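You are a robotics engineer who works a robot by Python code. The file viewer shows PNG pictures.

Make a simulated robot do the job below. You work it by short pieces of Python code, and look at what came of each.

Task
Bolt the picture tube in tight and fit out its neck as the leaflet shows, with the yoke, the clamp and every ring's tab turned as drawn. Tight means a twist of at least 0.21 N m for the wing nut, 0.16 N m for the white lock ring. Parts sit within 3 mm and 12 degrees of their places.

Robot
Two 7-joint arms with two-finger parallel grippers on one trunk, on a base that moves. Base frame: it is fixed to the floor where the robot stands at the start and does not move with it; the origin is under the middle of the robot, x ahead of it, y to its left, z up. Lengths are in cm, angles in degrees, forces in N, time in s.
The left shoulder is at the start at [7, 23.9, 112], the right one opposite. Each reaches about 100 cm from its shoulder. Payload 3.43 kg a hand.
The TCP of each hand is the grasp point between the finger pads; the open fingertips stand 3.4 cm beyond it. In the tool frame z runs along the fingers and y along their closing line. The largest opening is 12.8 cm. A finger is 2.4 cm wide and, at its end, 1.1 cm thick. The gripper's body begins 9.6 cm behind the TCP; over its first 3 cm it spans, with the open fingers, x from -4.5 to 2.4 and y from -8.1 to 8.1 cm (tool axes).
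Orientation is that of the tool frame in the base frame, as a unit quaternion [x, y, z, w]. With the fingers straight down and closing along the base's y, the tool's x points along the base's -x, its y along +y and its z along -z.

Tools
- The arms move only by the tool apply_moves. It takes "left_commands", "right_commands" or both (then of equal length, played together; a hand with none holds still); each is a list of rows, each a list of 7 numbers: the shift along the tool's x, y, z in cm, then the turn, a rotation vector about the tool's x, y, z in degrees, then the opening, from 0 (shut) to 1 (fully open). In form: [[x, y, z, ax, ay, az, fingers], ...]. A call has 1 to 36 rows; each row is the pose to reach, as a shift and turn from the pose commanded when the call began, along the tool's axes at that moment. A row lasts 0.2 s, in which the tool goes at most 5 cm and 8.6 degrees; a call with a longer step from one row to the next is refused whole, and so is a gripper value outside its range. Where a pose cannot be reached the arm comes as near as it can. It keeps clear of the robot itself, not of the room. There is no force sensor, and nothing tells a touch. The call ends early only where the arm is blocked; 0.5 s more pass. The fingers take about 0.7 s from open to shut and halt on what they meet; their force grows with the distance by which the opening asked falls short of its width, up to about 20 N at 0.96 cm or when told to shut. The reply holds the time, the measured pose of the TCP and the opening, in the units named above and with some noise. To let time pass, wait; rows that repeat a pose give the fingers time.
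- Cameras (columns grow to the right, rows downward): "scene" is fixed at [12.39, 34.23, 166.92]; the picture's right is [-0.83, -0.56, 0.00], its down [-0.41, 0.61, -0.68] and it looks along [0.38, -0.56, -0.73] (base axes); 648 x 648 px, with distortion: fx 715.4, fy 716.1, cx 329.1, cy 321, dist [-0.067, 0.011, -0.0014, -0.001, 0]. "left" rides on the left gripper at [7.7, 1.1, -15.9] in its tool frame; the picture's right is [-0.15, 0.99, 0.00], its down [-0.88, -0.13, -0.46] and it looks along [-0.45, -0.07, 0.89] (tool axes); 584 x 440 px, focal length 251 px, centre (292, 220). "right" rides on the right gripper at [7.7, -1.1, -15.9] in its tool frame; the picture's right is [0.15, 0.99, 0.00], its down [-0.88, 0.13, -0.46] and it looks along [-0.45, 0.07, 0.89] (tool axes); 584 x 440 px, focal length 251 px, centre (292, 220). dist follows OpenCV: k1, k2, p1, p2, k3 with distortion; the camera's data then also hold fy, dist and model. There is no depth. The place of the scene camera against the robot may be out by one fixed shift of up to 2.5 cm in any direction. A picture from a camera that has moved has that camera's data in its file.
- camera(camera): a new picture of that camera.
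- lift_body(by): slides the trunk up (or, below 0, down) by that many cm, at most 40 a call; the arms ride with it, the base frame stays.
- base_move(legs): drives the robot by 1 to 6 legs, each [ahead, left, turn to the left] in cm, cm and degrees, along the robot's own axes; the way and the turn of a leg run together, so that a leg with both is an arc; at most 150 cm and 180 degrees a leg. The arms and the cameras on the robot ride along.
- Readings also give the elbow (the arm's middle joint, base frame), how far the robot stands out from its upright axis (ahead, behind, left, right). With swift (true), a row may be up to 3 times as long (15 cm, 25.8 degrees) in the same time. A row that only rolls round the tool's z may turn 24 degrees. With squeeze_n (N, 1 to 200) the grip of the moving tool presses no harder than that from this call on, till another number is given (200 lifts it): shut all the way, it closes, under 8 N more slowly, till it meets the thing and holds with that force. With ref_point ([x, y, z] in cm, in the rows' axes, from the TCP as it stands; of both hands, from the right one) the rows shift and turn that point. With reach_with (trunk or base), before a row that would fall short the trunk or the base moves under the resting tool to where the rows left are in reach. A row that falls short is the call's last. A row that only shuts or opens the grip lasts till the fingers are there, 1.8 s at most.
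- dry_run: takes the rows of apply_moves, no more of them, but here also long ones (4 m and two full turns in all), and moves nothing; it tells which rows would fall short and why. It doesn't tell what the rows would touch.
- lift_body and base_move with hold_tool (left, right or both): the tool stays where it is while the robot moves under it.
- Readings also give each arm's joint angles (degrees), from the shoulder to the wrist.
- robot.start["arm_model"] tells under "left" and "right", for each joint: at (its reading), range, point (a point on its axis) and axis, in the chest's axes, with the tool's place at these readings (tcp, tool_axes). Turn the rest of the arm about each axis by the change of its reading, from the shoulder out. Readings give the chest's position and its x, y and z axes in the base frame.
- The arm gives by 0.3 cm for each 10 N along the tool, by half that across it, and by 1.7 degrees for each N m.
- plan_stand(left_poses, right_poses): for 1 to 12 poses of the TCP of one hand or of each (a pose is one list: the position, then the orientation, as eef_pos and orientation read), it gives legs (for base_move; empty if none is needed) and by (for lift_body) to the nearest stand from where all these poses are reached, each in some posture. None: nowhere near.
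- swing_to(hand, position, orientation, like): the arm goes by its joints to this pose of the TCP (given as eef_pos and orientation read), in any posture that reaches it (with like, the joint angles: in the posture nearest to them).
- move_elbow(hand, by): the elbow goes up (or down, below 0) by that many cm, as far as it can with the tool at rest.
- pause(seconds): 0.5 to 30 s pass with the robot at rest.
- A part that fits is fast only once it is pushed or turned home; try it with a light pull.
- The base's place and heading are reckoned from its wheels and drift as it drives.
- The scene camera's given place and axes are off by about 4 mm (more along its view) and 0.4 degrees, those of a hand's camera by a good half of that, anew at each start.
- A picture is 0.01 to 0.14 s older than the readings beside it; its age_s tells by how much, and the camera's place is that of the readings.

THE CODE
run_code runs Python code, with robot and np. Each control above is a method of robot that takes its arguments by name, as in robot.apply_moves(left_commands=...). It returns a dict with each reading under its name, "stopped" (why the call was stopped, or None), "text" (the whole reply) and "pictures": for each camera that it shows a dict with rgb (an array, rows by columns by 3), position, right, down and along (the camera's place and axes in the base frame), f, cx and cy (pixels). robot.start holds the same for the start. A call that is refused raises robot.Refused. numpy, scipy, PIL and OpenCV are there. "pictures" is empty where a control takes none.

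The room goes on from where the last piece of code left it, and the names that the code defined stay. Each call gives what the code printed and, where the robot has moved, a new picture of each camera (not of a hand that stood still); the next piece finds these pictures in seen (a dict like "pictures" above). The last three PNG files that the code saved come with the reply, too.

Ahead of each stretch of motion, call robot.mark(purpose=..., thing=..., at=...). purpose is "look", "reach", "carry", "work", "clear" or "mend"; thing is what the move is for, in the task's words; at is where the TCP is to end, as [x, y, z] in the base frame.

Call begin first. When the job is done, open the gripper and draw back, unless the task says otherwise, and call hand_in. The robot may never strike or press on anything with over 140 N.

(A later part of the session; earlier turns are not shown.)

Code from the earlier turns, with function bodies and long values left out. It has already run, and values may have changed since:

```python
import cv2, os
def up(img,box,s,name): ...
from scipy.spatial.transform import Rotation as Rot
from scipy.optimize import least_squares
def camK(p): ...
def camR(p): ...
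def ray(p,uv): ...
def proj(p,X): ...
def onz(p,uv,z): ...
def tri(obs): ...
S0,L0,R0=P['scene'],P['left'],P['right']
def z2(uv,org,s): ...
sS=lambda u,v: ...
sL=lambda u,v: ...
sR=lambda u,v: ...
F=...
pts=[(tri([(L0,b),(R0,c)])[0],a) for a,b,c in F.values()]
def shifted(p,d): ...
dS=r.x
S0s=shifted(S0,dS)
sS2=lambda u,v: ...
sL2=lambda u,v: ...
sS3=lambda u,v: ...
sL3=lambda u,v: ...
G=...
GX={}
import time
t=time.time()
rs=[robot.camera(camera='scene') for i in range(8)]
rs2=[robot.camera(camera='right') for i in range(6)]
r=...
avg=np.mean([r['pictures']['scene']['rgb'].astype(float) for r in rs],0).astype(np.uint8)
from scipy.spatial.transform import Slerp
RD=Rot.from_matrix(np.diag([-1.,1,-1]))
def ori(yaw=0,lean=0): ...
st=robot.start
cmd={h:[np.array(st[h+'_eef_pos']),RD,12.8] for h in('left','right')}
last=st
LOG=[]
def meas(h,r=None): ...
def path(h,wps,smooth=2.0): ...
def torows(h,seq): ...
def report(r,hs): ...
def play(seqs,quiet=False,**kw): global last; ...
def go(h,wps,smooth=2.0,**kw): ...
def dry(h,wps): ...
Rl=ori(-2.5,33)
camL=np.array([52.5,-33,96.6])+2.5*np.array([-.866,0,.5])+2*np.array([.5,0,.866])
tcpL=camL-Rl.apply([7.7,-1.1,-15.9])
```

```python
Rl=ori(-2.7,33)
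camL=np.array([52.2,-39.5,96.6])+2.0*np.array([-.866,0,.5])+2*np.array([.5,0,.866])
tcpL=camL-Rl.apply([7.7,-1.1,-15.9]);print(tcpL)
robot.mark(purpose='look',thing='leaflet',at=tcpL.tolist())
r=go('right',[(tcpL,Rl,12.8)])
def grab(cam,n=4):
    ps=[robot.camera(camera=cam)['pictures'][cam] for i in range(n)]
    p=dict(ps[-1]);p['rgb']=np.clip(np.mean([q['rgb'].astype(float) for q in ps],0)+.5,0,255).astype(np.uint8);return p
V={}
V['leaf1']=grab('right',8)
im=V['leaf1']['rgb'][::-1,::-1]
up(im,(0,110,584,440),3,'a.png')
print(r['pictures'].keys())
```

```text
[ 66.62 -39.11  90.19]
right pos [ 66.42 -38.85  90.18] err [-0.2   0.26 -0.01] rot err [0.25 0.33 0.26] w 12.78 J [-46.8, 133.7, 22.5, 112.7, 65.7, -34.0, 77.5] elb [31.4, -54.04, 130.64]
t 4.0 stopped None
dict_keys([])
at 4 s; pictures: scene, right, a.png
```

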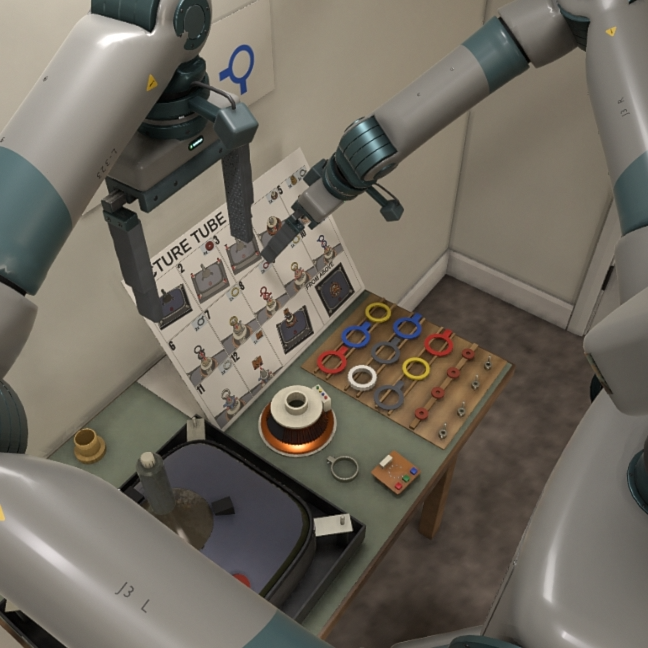

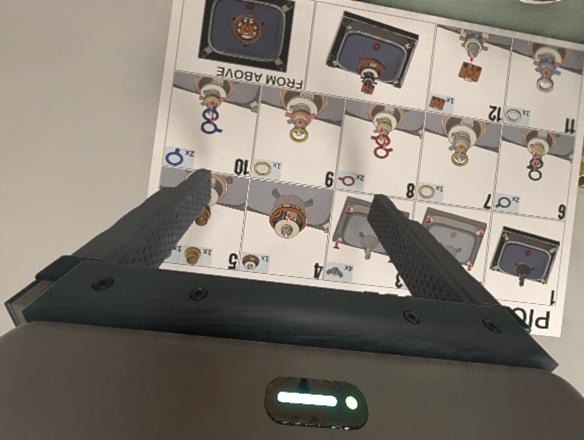

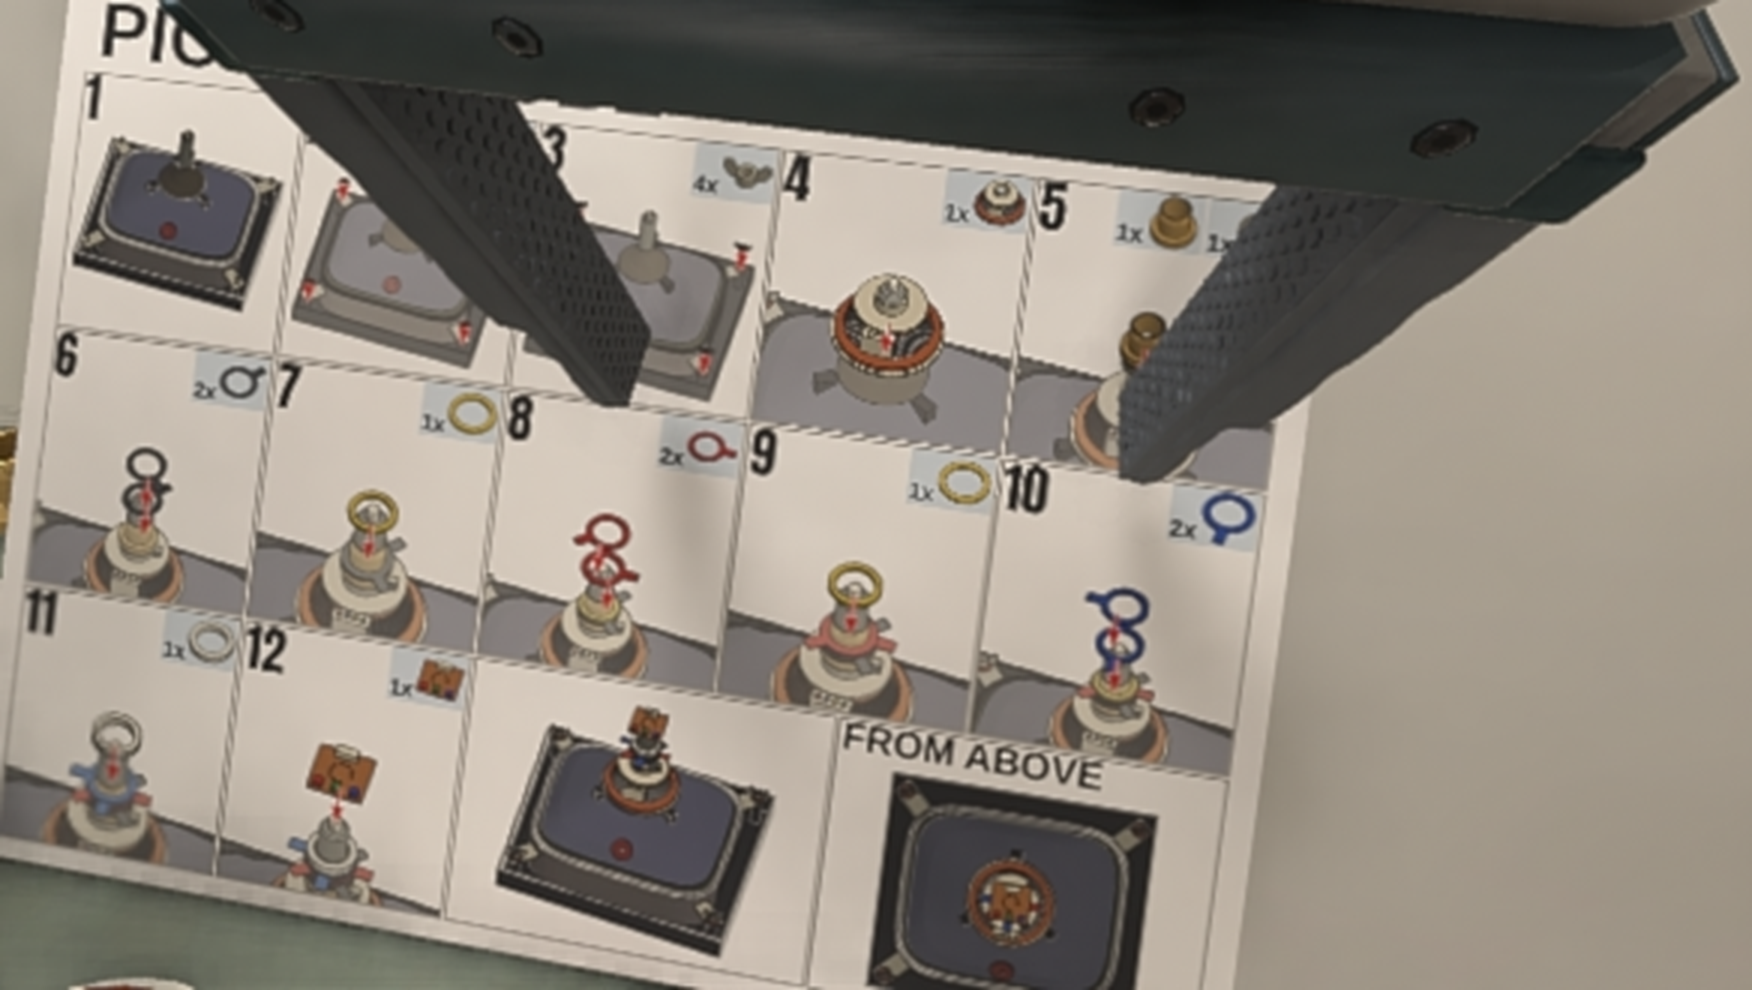

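```python
def sharp(im,a=1.0,s=1.0):
    f=im.astype(np.float32);return np.clip(f+a*(f-cv2.GaussianBlur(f,(0,0),s)),0,255).astype(np.uint8)
ims=sharp(np.ascontiguousarray(im),0.8)
up(ims,(0,215,250,415),6,'a.png')
up(ims,(240,150,430,370),6,'b.png')
up(ims,(150,330,410,440),6,'c.png')
```

```text
at 4 s; pictures: a.png, b.png, c.png
```

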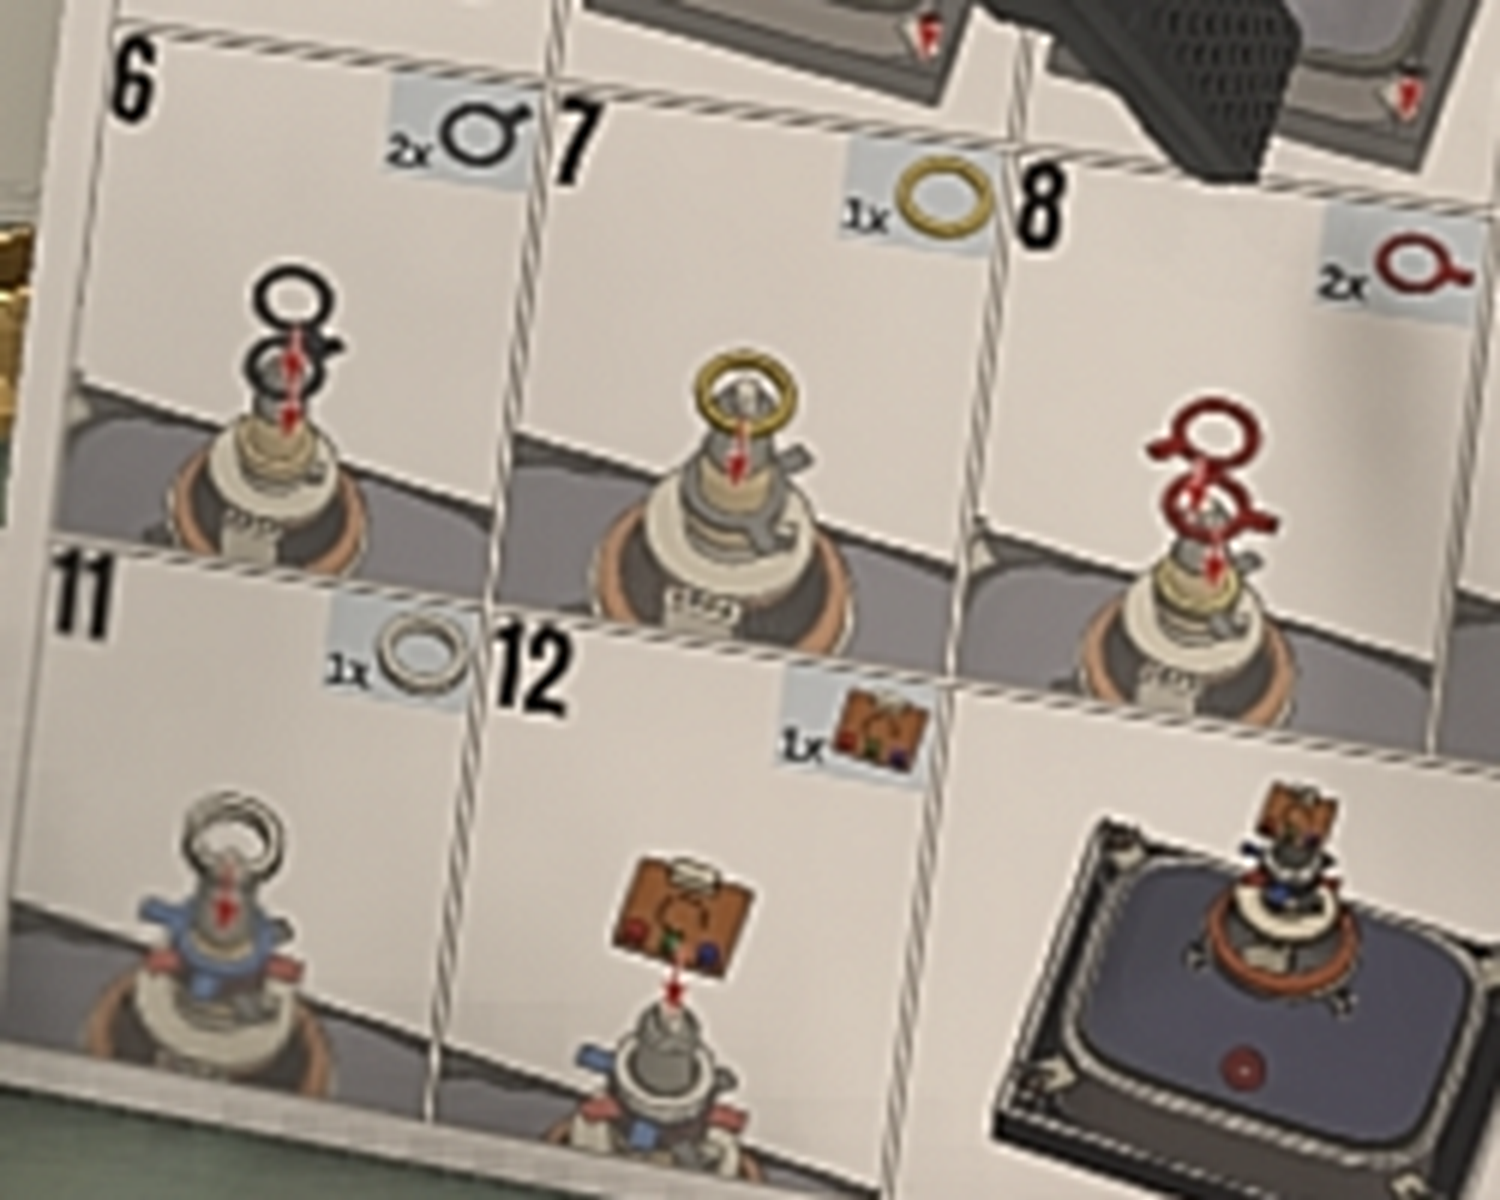

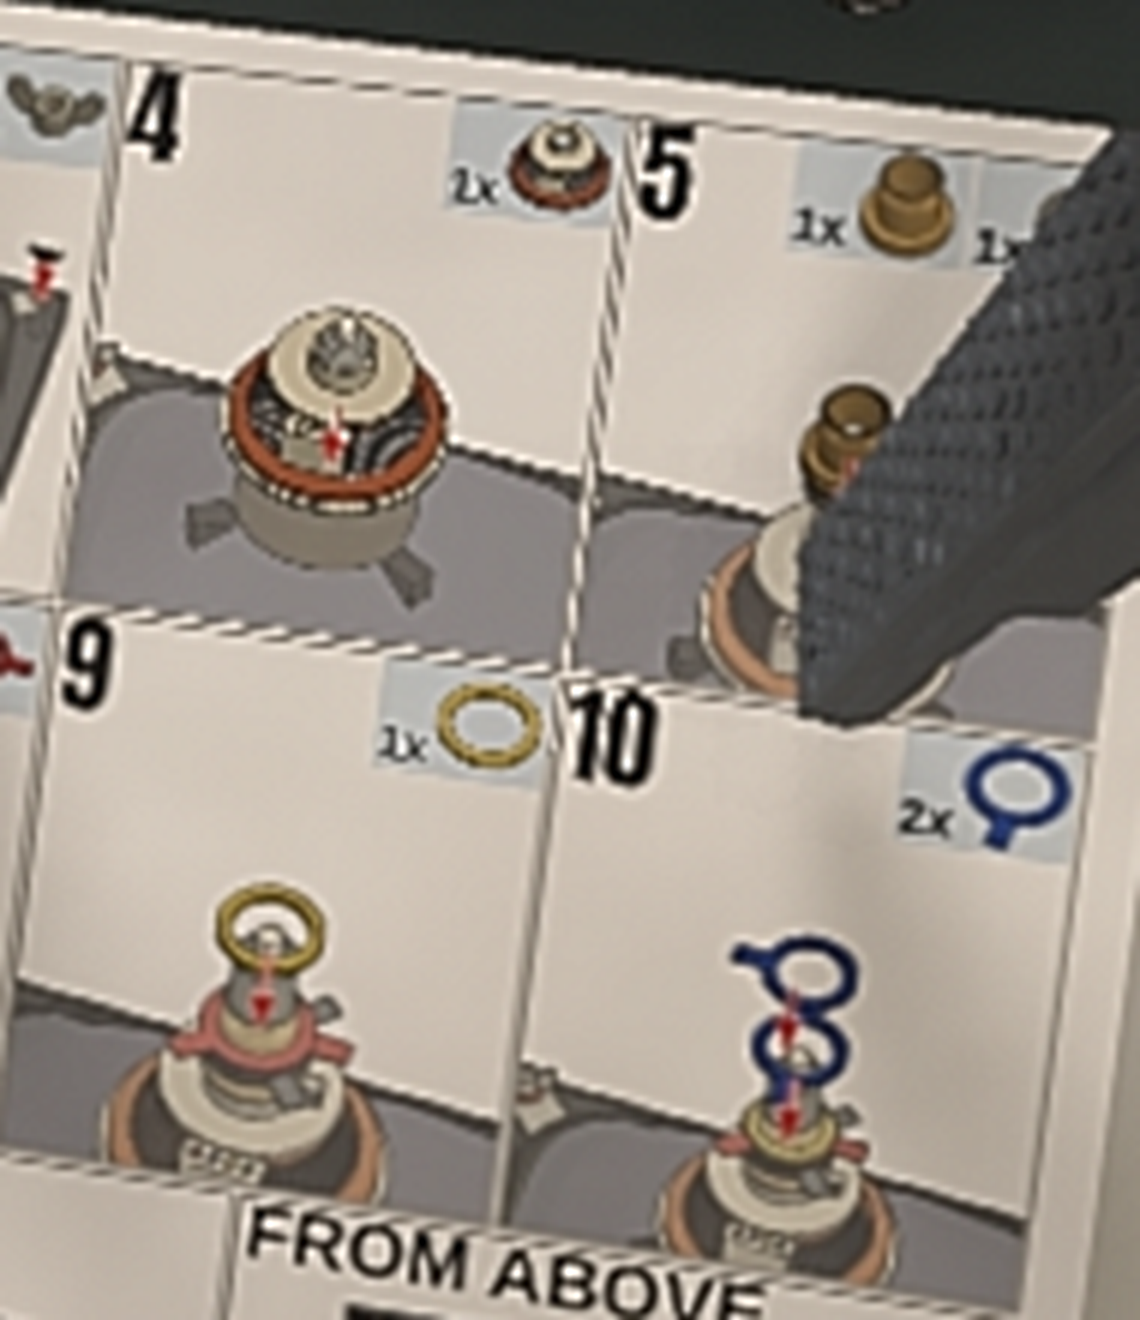

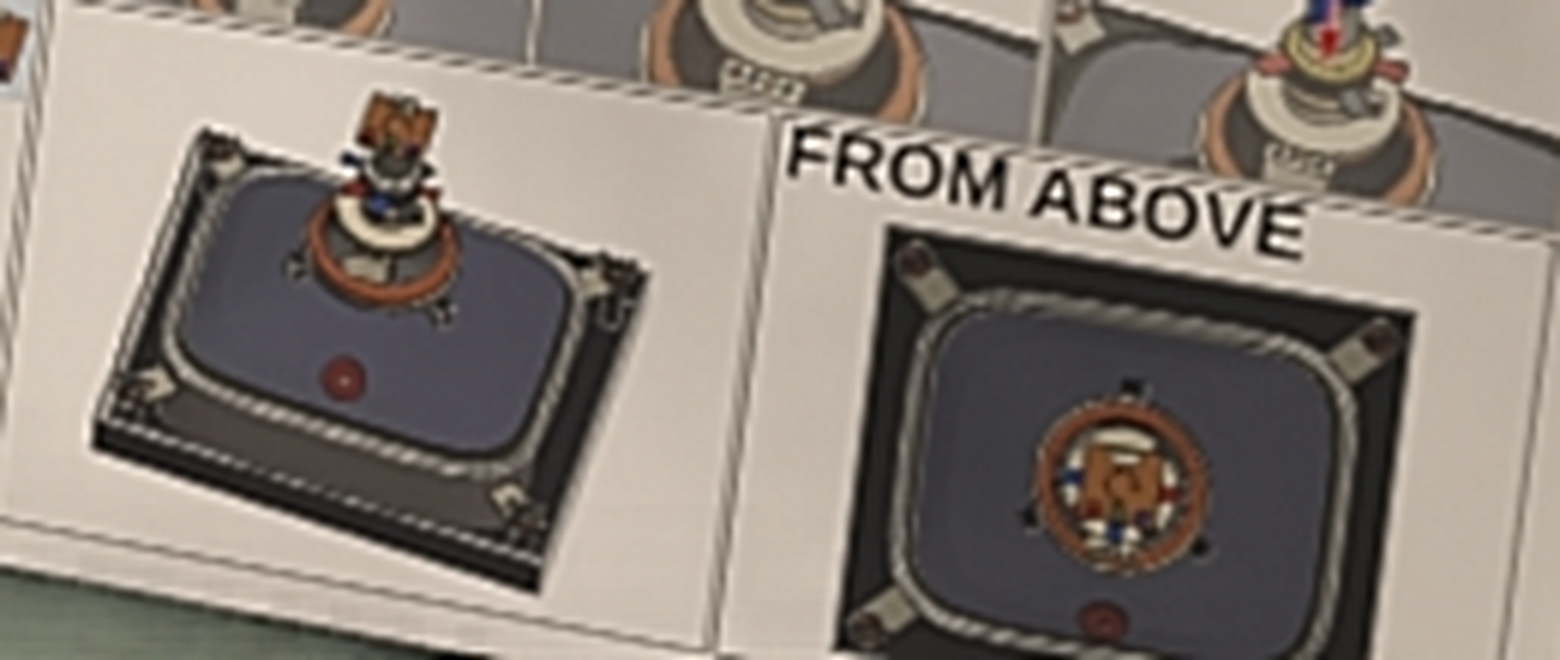

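```python
A=V['leaf1']
def fl(u,v,org,s):
    a=z2((u,v),org,s);return (583-a[0],439-a[1])
# grid crossings in hand picture / scene picture
obs=[(fl(572,682,(240,150),6),sS3(752,412)),  # 4|5 / 9|10
 (fl(632,122,(240,150),6),sS3(668,228)),  # top 4|5
 (fl(553,92,(0,215),6),sS3(372,732)), # 6|7 top
 (fl(490,612,(0,215),6),sS3(468,908)), # 6|7 bottom
 (fl(712,653,(150,330),6),sS3(857,775)),
 (fl(1097,745,(240,150),6),sS3(853,305)),
 (fl(108,28,(0,215),6),sS3(230,848))]
Xs=[]
for a,b in obs:
    X,e=tri([(A,a),(S0s,b)]);print(X,e);Xs.append(X)
Xs=np.array(Xs);c=Xs.mean(0);n=np.linalg.svd(Xs-c)[2][2];n*=np.sign(n[2]);print(c,n,(Xs-c)@n)
p,R=meas('right');print('tip dist',[(p+R.apply([-1.2,s*7,3.4])-c)@n for s in(-1,1)],'cam',(A['position']-c)@n)
leafc,leafn=c,n
```

```text
[ 70.6  -43.46  83.48] [array([ 0.3, -0.6]), array([-0.1, -0.4])]
[ 74.65 -43.41  91.71] [array([-0.4,  0.4]), array([-0.1,  0.3])]
[ 71.22 -18.69  84.02] [array([-0.8,  1.3]), array([0.5, 0.8])]
[ 66.98 -18.38  76.22] [array([-1.5,  3. ]), array([1.2, 1.3])]
[ 61.57 -38.78  69.12] [array([0.2, 4.2]), array([1.5, 0.8])]
[ 71.26 -52.43  83.06] [array([-0.8,  0.9]), array([-0. ,  0.6])]
[ 71.41 -10.83  84.31] [array([-1.5,  2.2]), array([0.9, 1.4])]
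[ 69.67 -32.28  81.7 ] [-0.86  0.01  0.51] [ 0.01  0.7  -0.05 -0.35  0.54 -0.84 -0.  ]
tip dist [np.float64(3.6582581223844293), np.float64(3.2884643360214043)] cam 24.781617315701226
at 4 s; pictures: none, as the robot has not moved
```

```python
t2=cmd['right'][0]-1.6*leafn+2.5*np.array([.5,0,.866])
robot.mark(purpose='look',thing='leaflet',at=t2.tolist())
r=go('right',[(t2,Rl,3.8,1.5)],smooth=1)
V['leaf2']=grab('right',8)
im2=np.ascontiguousarray(V['leaf2']['rgb'][::-1,::-1]);ims=sharp(im2,.8)
up(ims,(330,170,440,300),9,'a.png')
up(ims,(0,250,440,420),4,'b.png')
```

```text
right pos [ 69.21 -38.79  91.68] err [-0.04  0.34  0.14] rot err [ 0.09  0.23 -0.02] w 3.83 J [-47.0, 136.9, 22.6, 107.7, 73.1, -31.9, 72.0] elb [32.32, -52.41, 131.73]
t 5.3 stopped None
at 5 s; pictures: scene, right, a.png, b.png
```

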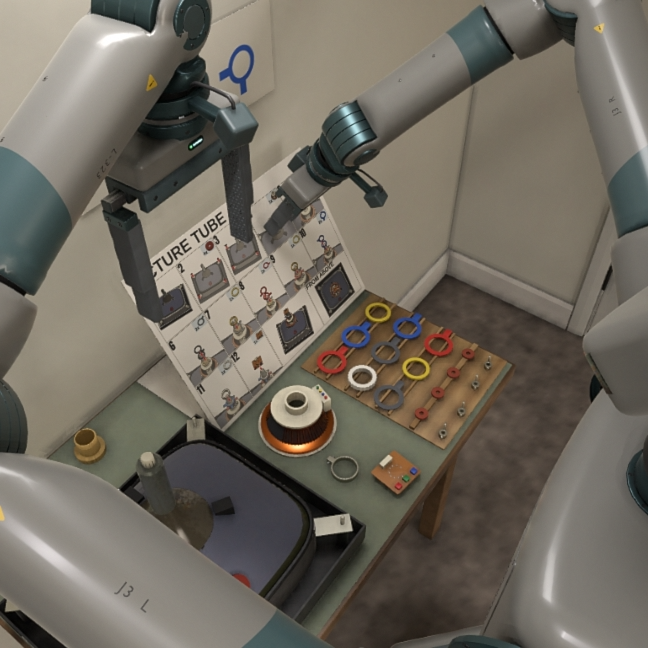

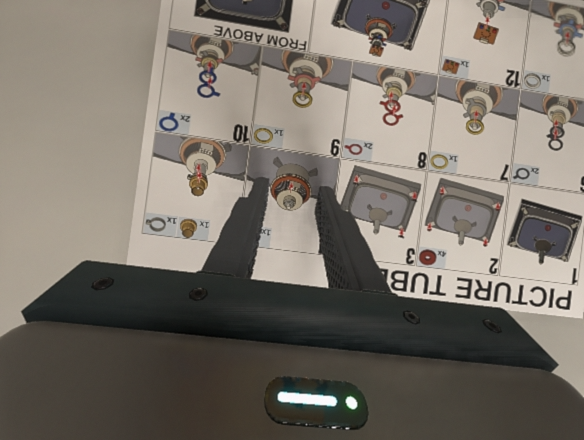

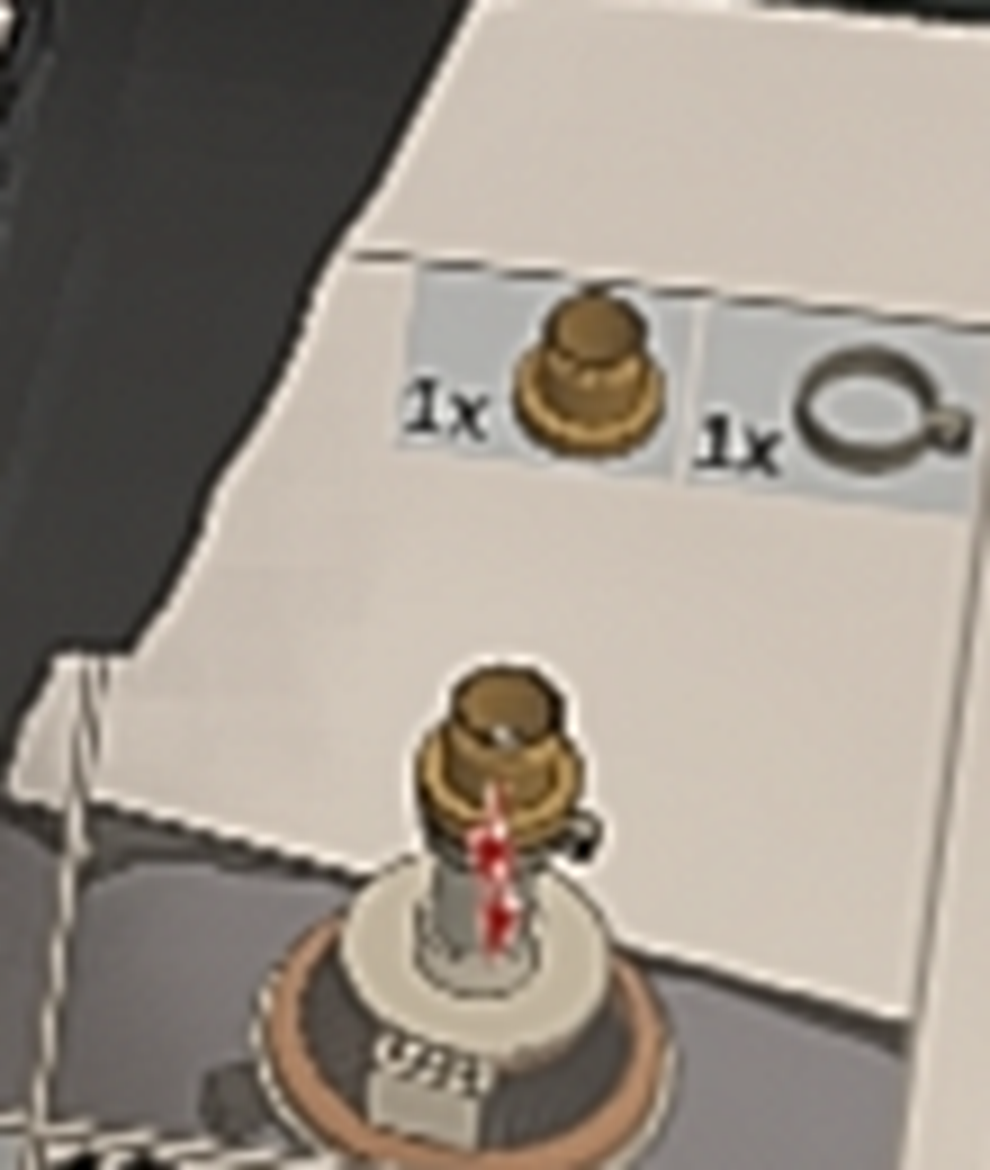

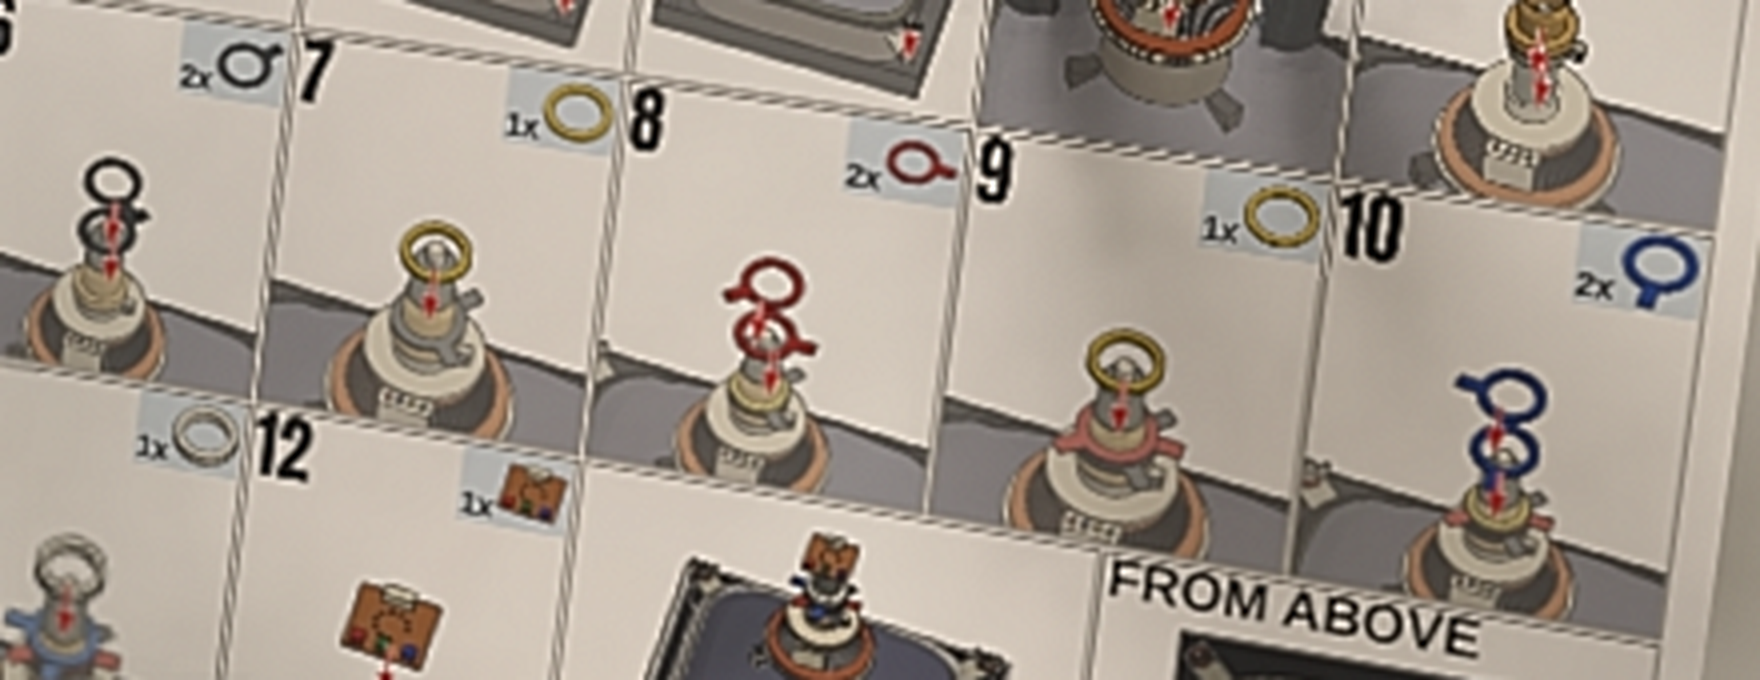

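```python
TY=-2.5
Rw=ori(90+TY)
t=np.array([36.8,-47.3,79.0])
wps=[((58,-41,93),ori(10,24),3.4),((42,-46,87),ori(72,4),3.2),(t,Rw,3.2,3)]
dry('right',wps)
robot.mark(purpose='reach',thing='washer',at=[36.8,-47.3,71.8])
r=go('right',wps)
V['w1h']=grab('right',6)
up(sharp(V['w1h']['rgb'],.5),(130,0,584,300),3.5,'a.png')
```

```text
17 every row is in reach
right pos [ 36.7  -47.13  79.11] err [-0.1   0.17  0.11] rot err [ 0.17  0.16 -0.01] w 3.16 J [-25.6, 110.0, -6.9, 131.2, 81.7, -52.9, -40.1] elb [16.12, -64.36, 123.81]
t 9.2 stopped None
at 9 s; pictures: scene, right, a.png
```

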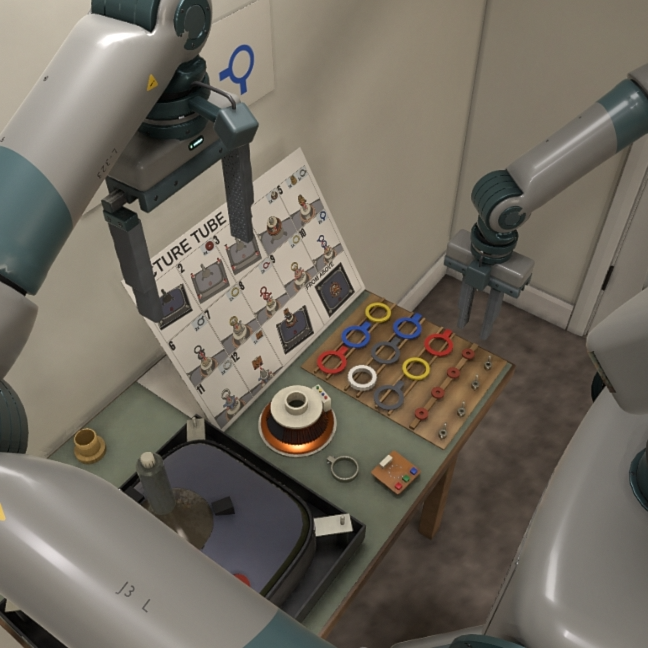

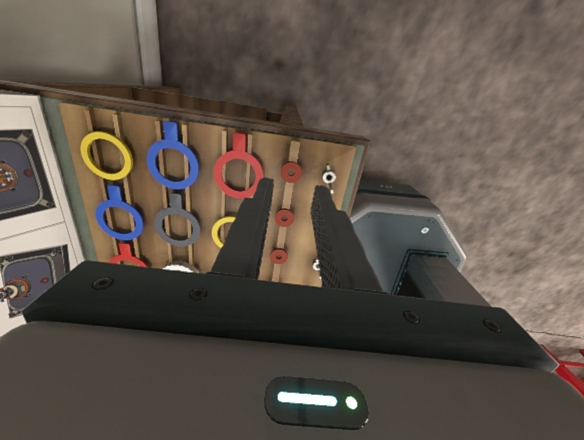

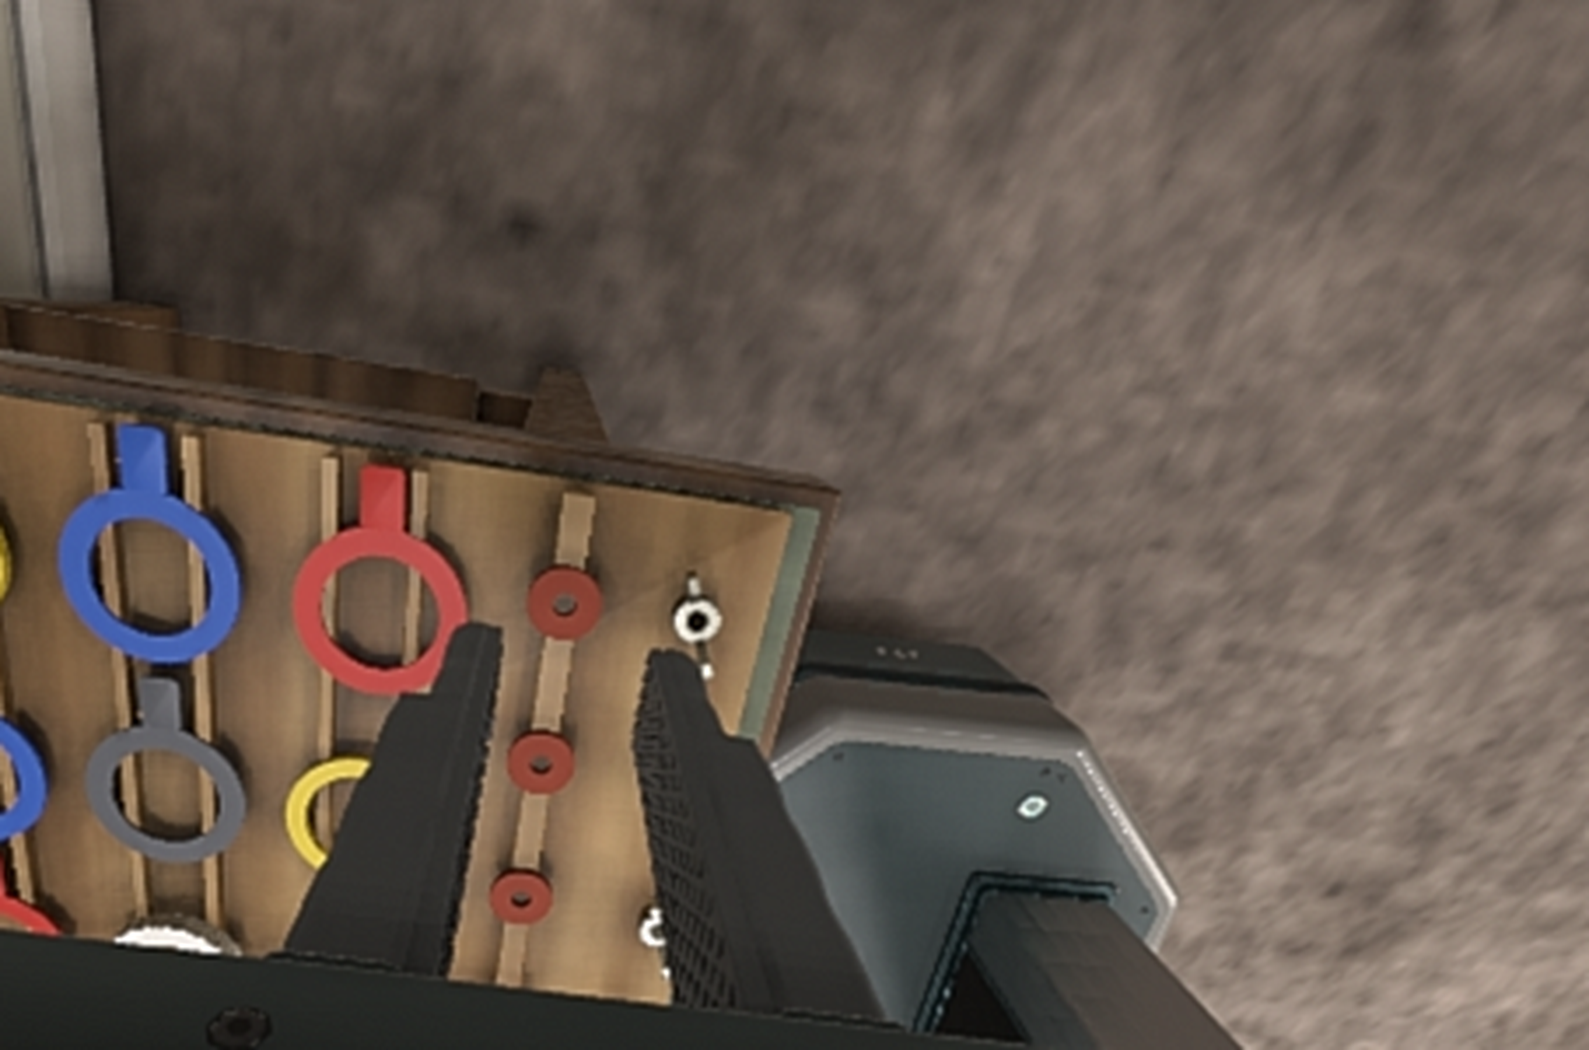

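```python
from scipy.ndimage import map_coordinates, gaussian_filter1d
from PIL import ImageDraw
def samp(p,X,order=1):
    sh=X.shape[:-1];uv=proj(p,X.reshape(-1,3)).reshape(-1,2)
    im=p['rgb'].astype(np.float32)
    return np.stack([map_coordinates(im[...,k],[uv[:,1],uv[:,0]],order=order,mode='nearest') for k in range(3)],-1).reshape(sh+(3,))
def ortho(p,C,half,sc=60,grid=True):
    n=int(2*half*sc);g=(np.arange(n)+.5)/sc-half
    X=np.zeros((n,n,3));X[...,0]=C[0]-g[:,None];X[...,1]=C[1]-g[None,:];X[...,2]=C[2]
    im=np.clip(samp(p,X,3),0,255).astype(np.uint8)
    if grid:
        for k in np.arange(-int(half),int(half)+1):
            for l in np.arange(-int(half),int(half)+1):
                cv2.circle(im,(int((k+half)*sc),int((l+half)*sc)),3 if k==l==0 else 1,(0,255,0),-1)
    return im
def circfit(p,C,r,col=None,side=1,w=0.35,arc=None,it=3,n=72):
    """edge of a level circle; side=1: the coloured thing lies inside, -1: outside"""
    C=np.array(C,float)
    th=np.radians(np.linspace(0,360,n,endpoint=False)) if arc is None else np.radians(np.concatenate([np.arange(a,b,360/n) for a,b in arc]))
    U=np.c_[np.cos(th),np.sin(th),0*th]
    for k in range(it):
        s=np.linspace(-w,w,41)
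        I=samp(p,C+U[:,None,:]*(r+s)[None,:,None],3)
        if col is None: g=np.linalg.norm(gaussian_filter1d(I,2.0,axis=1,order=1),axis=2)
        else: g=-side*gaussian_filter1d(col(I),2.0,axis=1,order=1)
        j=np.argmax(g[:,2:-2],1)+2;ii=np.arange(len(j))
        a,b,c=g[ii,j-1],g[ii,j],g[ii,j+1];d=np.clip(.5*(a-c)/(a-2*b+c-1e-9),-1,1)
        rr=r+s[j]+d*(s[1]-s[0]);E=C+U*rr[:,None];ok=b>.35*np.percentile(b,70)
        f=least_squares(lambda x:np.linalg.norm(E[ok,:2]-x[:2],axis=1)-x[2],[C[0],C[1],r],loss='cauchy',f_scale=.025)
        C[:2]=f.x[:2];r=f.x[2]
    return C,r,np.median(np.abs(f.fun)),ok.mean()
cRed=lambda I:I[...,0]-1.6*I[...,1]
cBlu=lambda I:I[...,2]-I[...,0]
cYel=lambda I:I[...,1]+.3*I[...,0]-1.3*I[...,2]
cGry=lambda I:I[...,2]-.8*I[...,0]
cWh=lambda I:I[...,2]
kind={'w':(cRed,1.05,None),'r':(cRed,2.5,1.7),'b':(cBlu,2.5,1.7),'y':(cYel,2.35,1.7),'g':(cGry,2.5,1.7)}
V['S0']=S0s;V['L0']=L0;V['R0']=R0
names=['w1','w2','w3','w4','redA','yelA','gryA','bluA','gryB','yelB','bluB','redB']
X0={k:tri([(L0,F[k][1]),(R0,F[k][2])])[0] for k in F}
OBS={}
for vi,v in enumerate(['S0','L0','R0','w1h']):
    for k in names:
        if v=='w1h' and k in('w4','yelA','gryA','redB'):continue
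        col,ro,ri=kind[k[0]]
        C=onz(V[v],F[k][vi],68.8) if vi<3 else np.r_[X0[k][:2],68.8]
        C,r_,e,o=circfit(V[v],C,ro,col,1,w=.5)
        s=f'{v} {k} {C} r {r_:.2f} e {e:.3f} {o:.2f}'
        if ri:
            C2,r2,e2,o2=circfit(V[v],C,ri,col,-1,w=.4);s+=f' | {C2[:2]-C[:2]} r {r2:.2f} e {e2:.3f}';C=(C+C2)/2
        OBS[v,k]=proj(V[v],C);print(s)
```

```text
S0 w1 [ 36.72 -47.21  68.8 ] r 1.22 e 0.028 1.00
S0 w2 [ 36.94 -41.89  68.8 ] r 1.21 e 0.033 1.00
S0 w3 [ 37.18 -36.58  68.8 ] r 1.23 e 0.039 1.00
S0 w4 [ 37.4  -31.24  68.8 ] r 1.21 e 0.025 1.00
S0 redA [ 42.09 -46.11  68.8 ] r 2.61 e 0.048 0.93 | [ 0.16 -0.04] r 1.64 e 0.064
S0 yelA [ 42.87 -39.2   68.8 ] r 2.44 e 0.035 1.00 | [-0.01  0.02] r 1.67 e 0.018
S0 gryA [ 43.68 -31.18  68.8 ] r 2.56 e 0.032 0.94 | [-0.    0.03] r 1.75 e 0.025
S0 bluA [ 48.84 -46.64  68.8 ] r 2.62 e 0.017 0.94 | [0.02 0.01] r 1.70 e 0.024
S0 gryB [ 49.16 -39.36  68.8 ] r 2.58 e 0.024 0.94 | [-0.01  0.01] r 1.74 e 0.029
S0 yelB [ 55.37 -47.08  68.8 ] r 2.44 e 0.034 1.00 | [-0.04  0.02] r 1.65 e 0.024
S0 bluB [ 55.58 -39.57  68.8 ] r 2.60 e 0.026 0.93 | [-0.01 -0.01] r 1.69 e 0.017
S0 redB [ 55.83 -32.2   68.8 ] r 2.66 e 0.039 0.93 | [0.05 0.02] r 1.64 e 0.048
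L0 w1 [ 36.94 -47.35  68.8 ] r 1.19 e 0.036 1.00
L0 w2 [ 37.19 -42.02  68.8 ] r 1.19 e 0.020 1.00
L0 w3 [ 37.44 -36.72  68.8 ] r 1.16 e 0.029 1.00
L0 w4 [ 37.7  -31.38  68.8 ] r 1.17 e 0.028 1.00
L0 redA [ 42.35 -46.35  68.8 ] r 2.56 e 0.044 0.93 | [ 0.12 -0.06] r 1.66 e 0.074
L0 yelA [ 43.01 -39.34  68.8 ] r 2.42 e 0.028 1.00 | [-0.01  0.02] r 1.66 e 0.021
L0 gryA [ 43.91 -31.43  68.8 ] r 2.52 e 0.041 0.96 | [-0.09  0.03] r 1.75 e 0.065
L0 bluA [ 49.02 -46.86  68.8 ] r 2.61 e 0.025 0.94 | [-0.01  0.01] r 1.68 e 0.013
L0 gryB [ 49.35 -39.57  68.8 ] r 2.57 e 0.030 0.94 | [-0.02 -0.01] r 1.75 e 0.047
L0 yelB [ 55.42 -47.25  68.8 ] r 2.45 e 0.041 1.00 | [-0.02 -0.01] r 1.62 e 0.023
L0 bluB [ 55.74 -39.81  68.8 ] r 2.60 e 0.022 0.94 | [-0.02 -0.01] r 1.67 e 0.015
L0 redB [ 56.1  -32.46  68.8 ] r 2.56 e 0.033 0.94 | [0.05 0.05] r 1.66 e 0.042
R0 w1 [ 36.58 -47.32  68.8 ] r 1.18 e 0.022 1.00
R0 w2 [ 36.84 -41.98  68.8 ] r 1.12 e 0.017 1.00
R0 w3 [ 37.06 -36.63  68.8 ] r 1.13 e 0.025 1.00
R0 w4 [ 37.29 -31.24  68.8 ] r 1.14 e 0.022 1.00
R0 redA [ 42.   -46.46  68.8 ] r 2.60 e 0.029 0.94 | [0.34 0.03] r 1.50 e 0.080
R0 yelA [ 42.73 -39.14  68.8 ] r 2.45 e 0.010 1.00 | [-0.02  0.01] r 1.64 e 0.019
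R0 gryA [ 43.55 -31.28  68.8 ] r 2.56 e 0.039 0.93 | [-0.02  0.07] r 1.72 e 0.028
R0 bluA [ 48.75 -46.83  68.8 ] r 2.66 e 0.016 0.94 | [-0.01  0.01] r 1.68 e 0.021
R0 gryB [ 49.07 -39.43  68.8 ] r 2.60 e 0.024 0.94 | [0.03 0.  ] r 1.73 e 0.039
R0 yelB [ 55.28 -47.04  68.8 ] r 2.50 e 0.014 1.00 | [ 0. -0.] r 1.60 e 0.015
R0 bluB [ 55.5  -39.71  68.8 ] r 2.66 e 0.013 0.94 | [-0.   -0.02] r 1.64 e 0.014
R0 redB [ 55.87 -32.3   68.8 ] r 2.59 e 0.036 0.94 | [-0.11 -0.15] r 1.54 e 0.081
w1h w1 [ 36.78 -47.13  68.8 ] r 1.18 e 0.015 1.00
w1h w2 [ 36.99 -41.66  68.8 ] r 1.20 e 0.019 1.00
w1h w3 [ 37.23 -36.18  68.8 ] r 1.22 e 0.030 1.00
w1h redA [ 42.26 -46.24  68.8 ] r 2.68 e 0.034 0.93 | [ 0.09 -0.06] r 1.74 e 0.033
w1h bluA [ 49.16 -46.59  68.8 ] r 2.66 e 0.014 0.92 | [-0.02 -0.02] r 1.77 e 0.017
w1h gryB [ 49.49 -39.06  68.8 ] r 2.65 e 0.013 0.93 | [-0.    0.01] r 1.79 e 0.016
w1h yelB [ 55.87 -46.77  68.8 ] r 2.49 e 0.012 1.00 | [ 0.01 -0.02] r 1.77 e 0.010
w1h bluB [ 56.05 -39.31  68.8 ] r 2.68 e 0.017 0.92 | [-0.   -0.02] r 1.75 e 0.016
at 9 s; pictures: none, as the robot has not moved
```

```python
def mount_of(p,r,h):
    t,R=meas(h,r);return R.inv().apply(p['position']-t),R.inv()*Rot.from_matrix(camR(p))
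for p,r_,h in[(R0,st,'right'),(V['leaf1'],LOG[0][0],'right'),(V['leaf2'],LOG[1][0],'right'),(V['w1h'],LOG[2][0],'right'),(L0,st,'left')]:
    t,R=mount_of(p,r_,h);print(h,t,R.as_rotvec(degrees=True))
for r_,c in LOG: print(r_['left_eef_pos'],r_['left_orientation'],r_['left_width'],r_['left_joint angles'],r_['chest position'],r_['robot x, y, heading'],r_['right_orientation'])
r=robot.dry_run(right_commands=[[0,0,1,0,0,0,.25]]);print(r)
```

```text
right [  7.73  -1.21 -15.79] [-22.34 -19.29  79.93]
right [  7.77  -1.3  -15.91] [-22.3  -19.27  79.9 ]
right [  7.89  -1.29 -16.04] [-22.46 -19.23  79.96]
right [  7.6   -1.16 -15.8 ] [-22.49 -19.22  79.87]
left [  7.49   1.24 -16.  ] [-20.1  -23.32  96.4 ]
[52.16, -2.37, 119.0] [0.0, 1.0, 0.001, -0.001] 12.8 [109.5, 8.9, -67.4, 87.2, -70.1, 115.2, -93.3] [0.51, -0.12, 111.96] [-0.05, -0.16, 0.1] [0.021, 0.959, -0.004, 0.281]
[52.17, -2.37, 119.0] [0.0, 1.0, 0.001, -0.001] 12.8 [109.6, 8.9, -67.4, 87.2, -70.1, 115.2, -93.3] [0.53, -0.1, 111.96] [-0.05, -0.16, 0.1] [0.023, 0.959, -0.006, 0.282]
[52.16, -2.37, 119.0] [0.0, 1.0, 0.001, -0.001] 12.8 [109.4, 9.0, -67.5, 87.3, -70.2, 115.1, -93.4] [0.4, -0.35, 112.12] [-0.05, -0.16, 0.1] [-0.691, 0.722, 0.002, 0.0]
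{'stopped': None, 'text': 'every row is in reach', 'every row is in reach': '', 'pictures': {}}
at 9 s; pictures: scene
```

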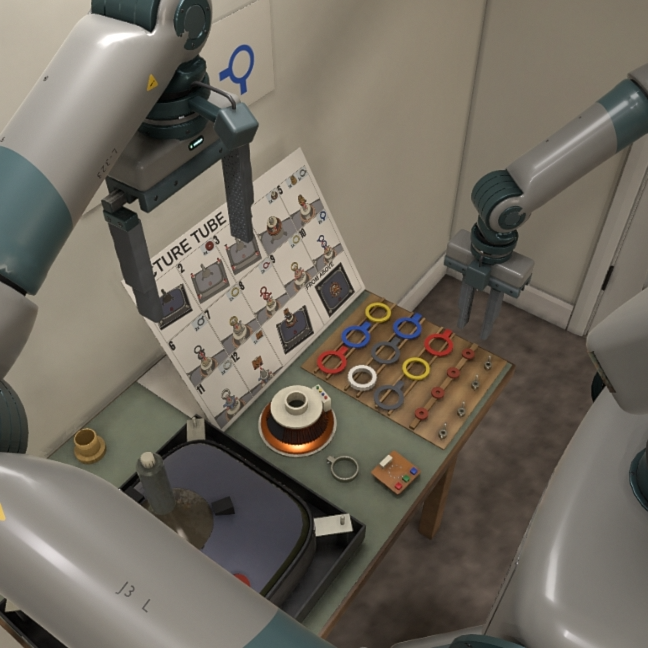

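```python
print(V['w1h']['position'],seen['right']['position'] if 'right' in seen else None,last['right_eef_pos'],last['right_orientation'])
for i in range(2):
    r=robot.pause(seconds=0.5);p=robot.camera(camera='right')['pictures']['right']
    t,R=mount_of(p,r,'right');print(r['clock'],r['right_eef_pos'],r['right_orientation'],p['position'],p['along'].tolist(),t,R.as_rotvec(degrees=True))
last=r
```

```text
[ 37.57 -54.82  94.89] [ 37.57 -54.82  94.89] [36.7, -47.13, 79.11] [-0.691, 0.722, 0.002, 0.0]
9.7 [36.71, -47.14, 79.11] [-0.691, 0.722, 0.002, 0.0] [ 37.58 -54.83  94.9 ] [-0.0514, 0.4569, -0.8881] [  7.6   -1.16 -15.81] [-22.48 -19.24  79.92]
10.2 [36.72, -47.13, 79.12] [-0.691, 0.722, 0.002, 0.0] [ 37.58 -54.83  94.9 ] [-0.0512, 0.4569, -0.8881] [  7.61  -1.15 -15.8 ] [-22.48 -19.25  79.94]
at 10 s; pictures: scene
```

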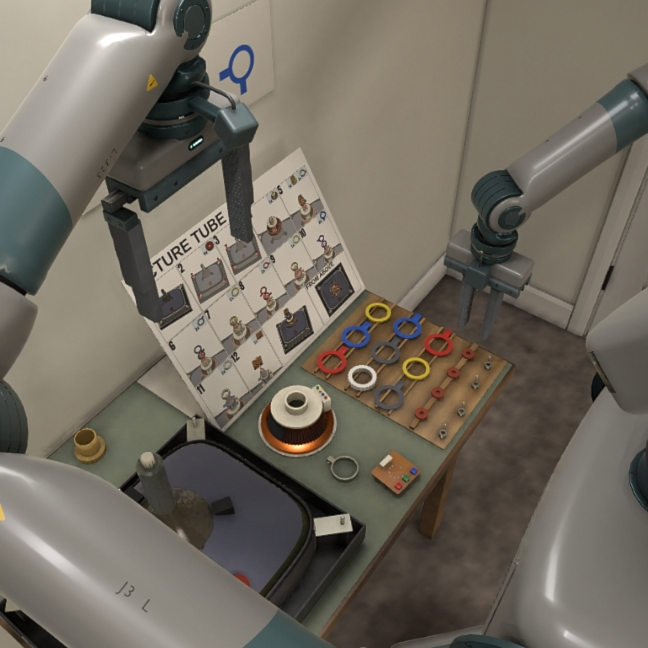

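```python
for v,i in[('leaf1',0),('leaf2',1),('w1h',2)]:
    t,R,_=LOG[i][1]['right'];p=V[v]
    print(v,R.inv().apply(p['position']-t),(R.inv()*Rot.from_matrix(camR(p))).as_rotvec(degrees=True))
t,R=np.array(st['right_eef_pos']),RD
print(R.inv().apply(R0['position']-t),(R.inv()*Rot.from_matrix(camR(R0))).as_rotvec(degrees=True))
print(V['leaf2']['position']-V['leaf1']['position'],LOG[1][1]['right'][0]-LOG[0][1]['right'][0],meas('right',LOG[1][0])[0]-meas('right',LOG[0][0])[0])
nom=Rot.from_matrix(np.array([[.15,.99,0],[-.88,.13,-.46],[-.45,.07,.89]]).T);print(nom.as_rotvec(degrees=True))
for r_,c in LOG: print(r_['right_orientation'],c['right'][1].as_quat().round(4).tolist())
```

```text
leaf1 [  7.85  -1.15 -16.06] [-22.35 -18.74  79.93]
leaf2 [  7.8   -0.96 -16.21] [-22.34 -19.02  80.07]
w1h [  7.48  -1.1  -15.89] [-22.74 -19.24  79.89]
[  7.7   -1.24 -15.8 ] [-22.35 -19.11  79.98]
[2.6  0.18 1.51] [ 2.63 -0.01  1.35] [2.79 0.06 1.5 ]
[-22.51 -19.25  79.82]
[0.021, 0.959, -0.004, 0.281] [0.0226, 0.9586, -0.0067, 0.2839]
[0.023, 0.959, -0.006, 0.282] [0.0226, 0.9586, -0.0067, 0.2839]
[-0.691, 0.722, 0.002, 0.0] [-0.6915, 0.7224, 0.0, 0.0]
at 10 s; pictures: none, as the robot has not moved
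```

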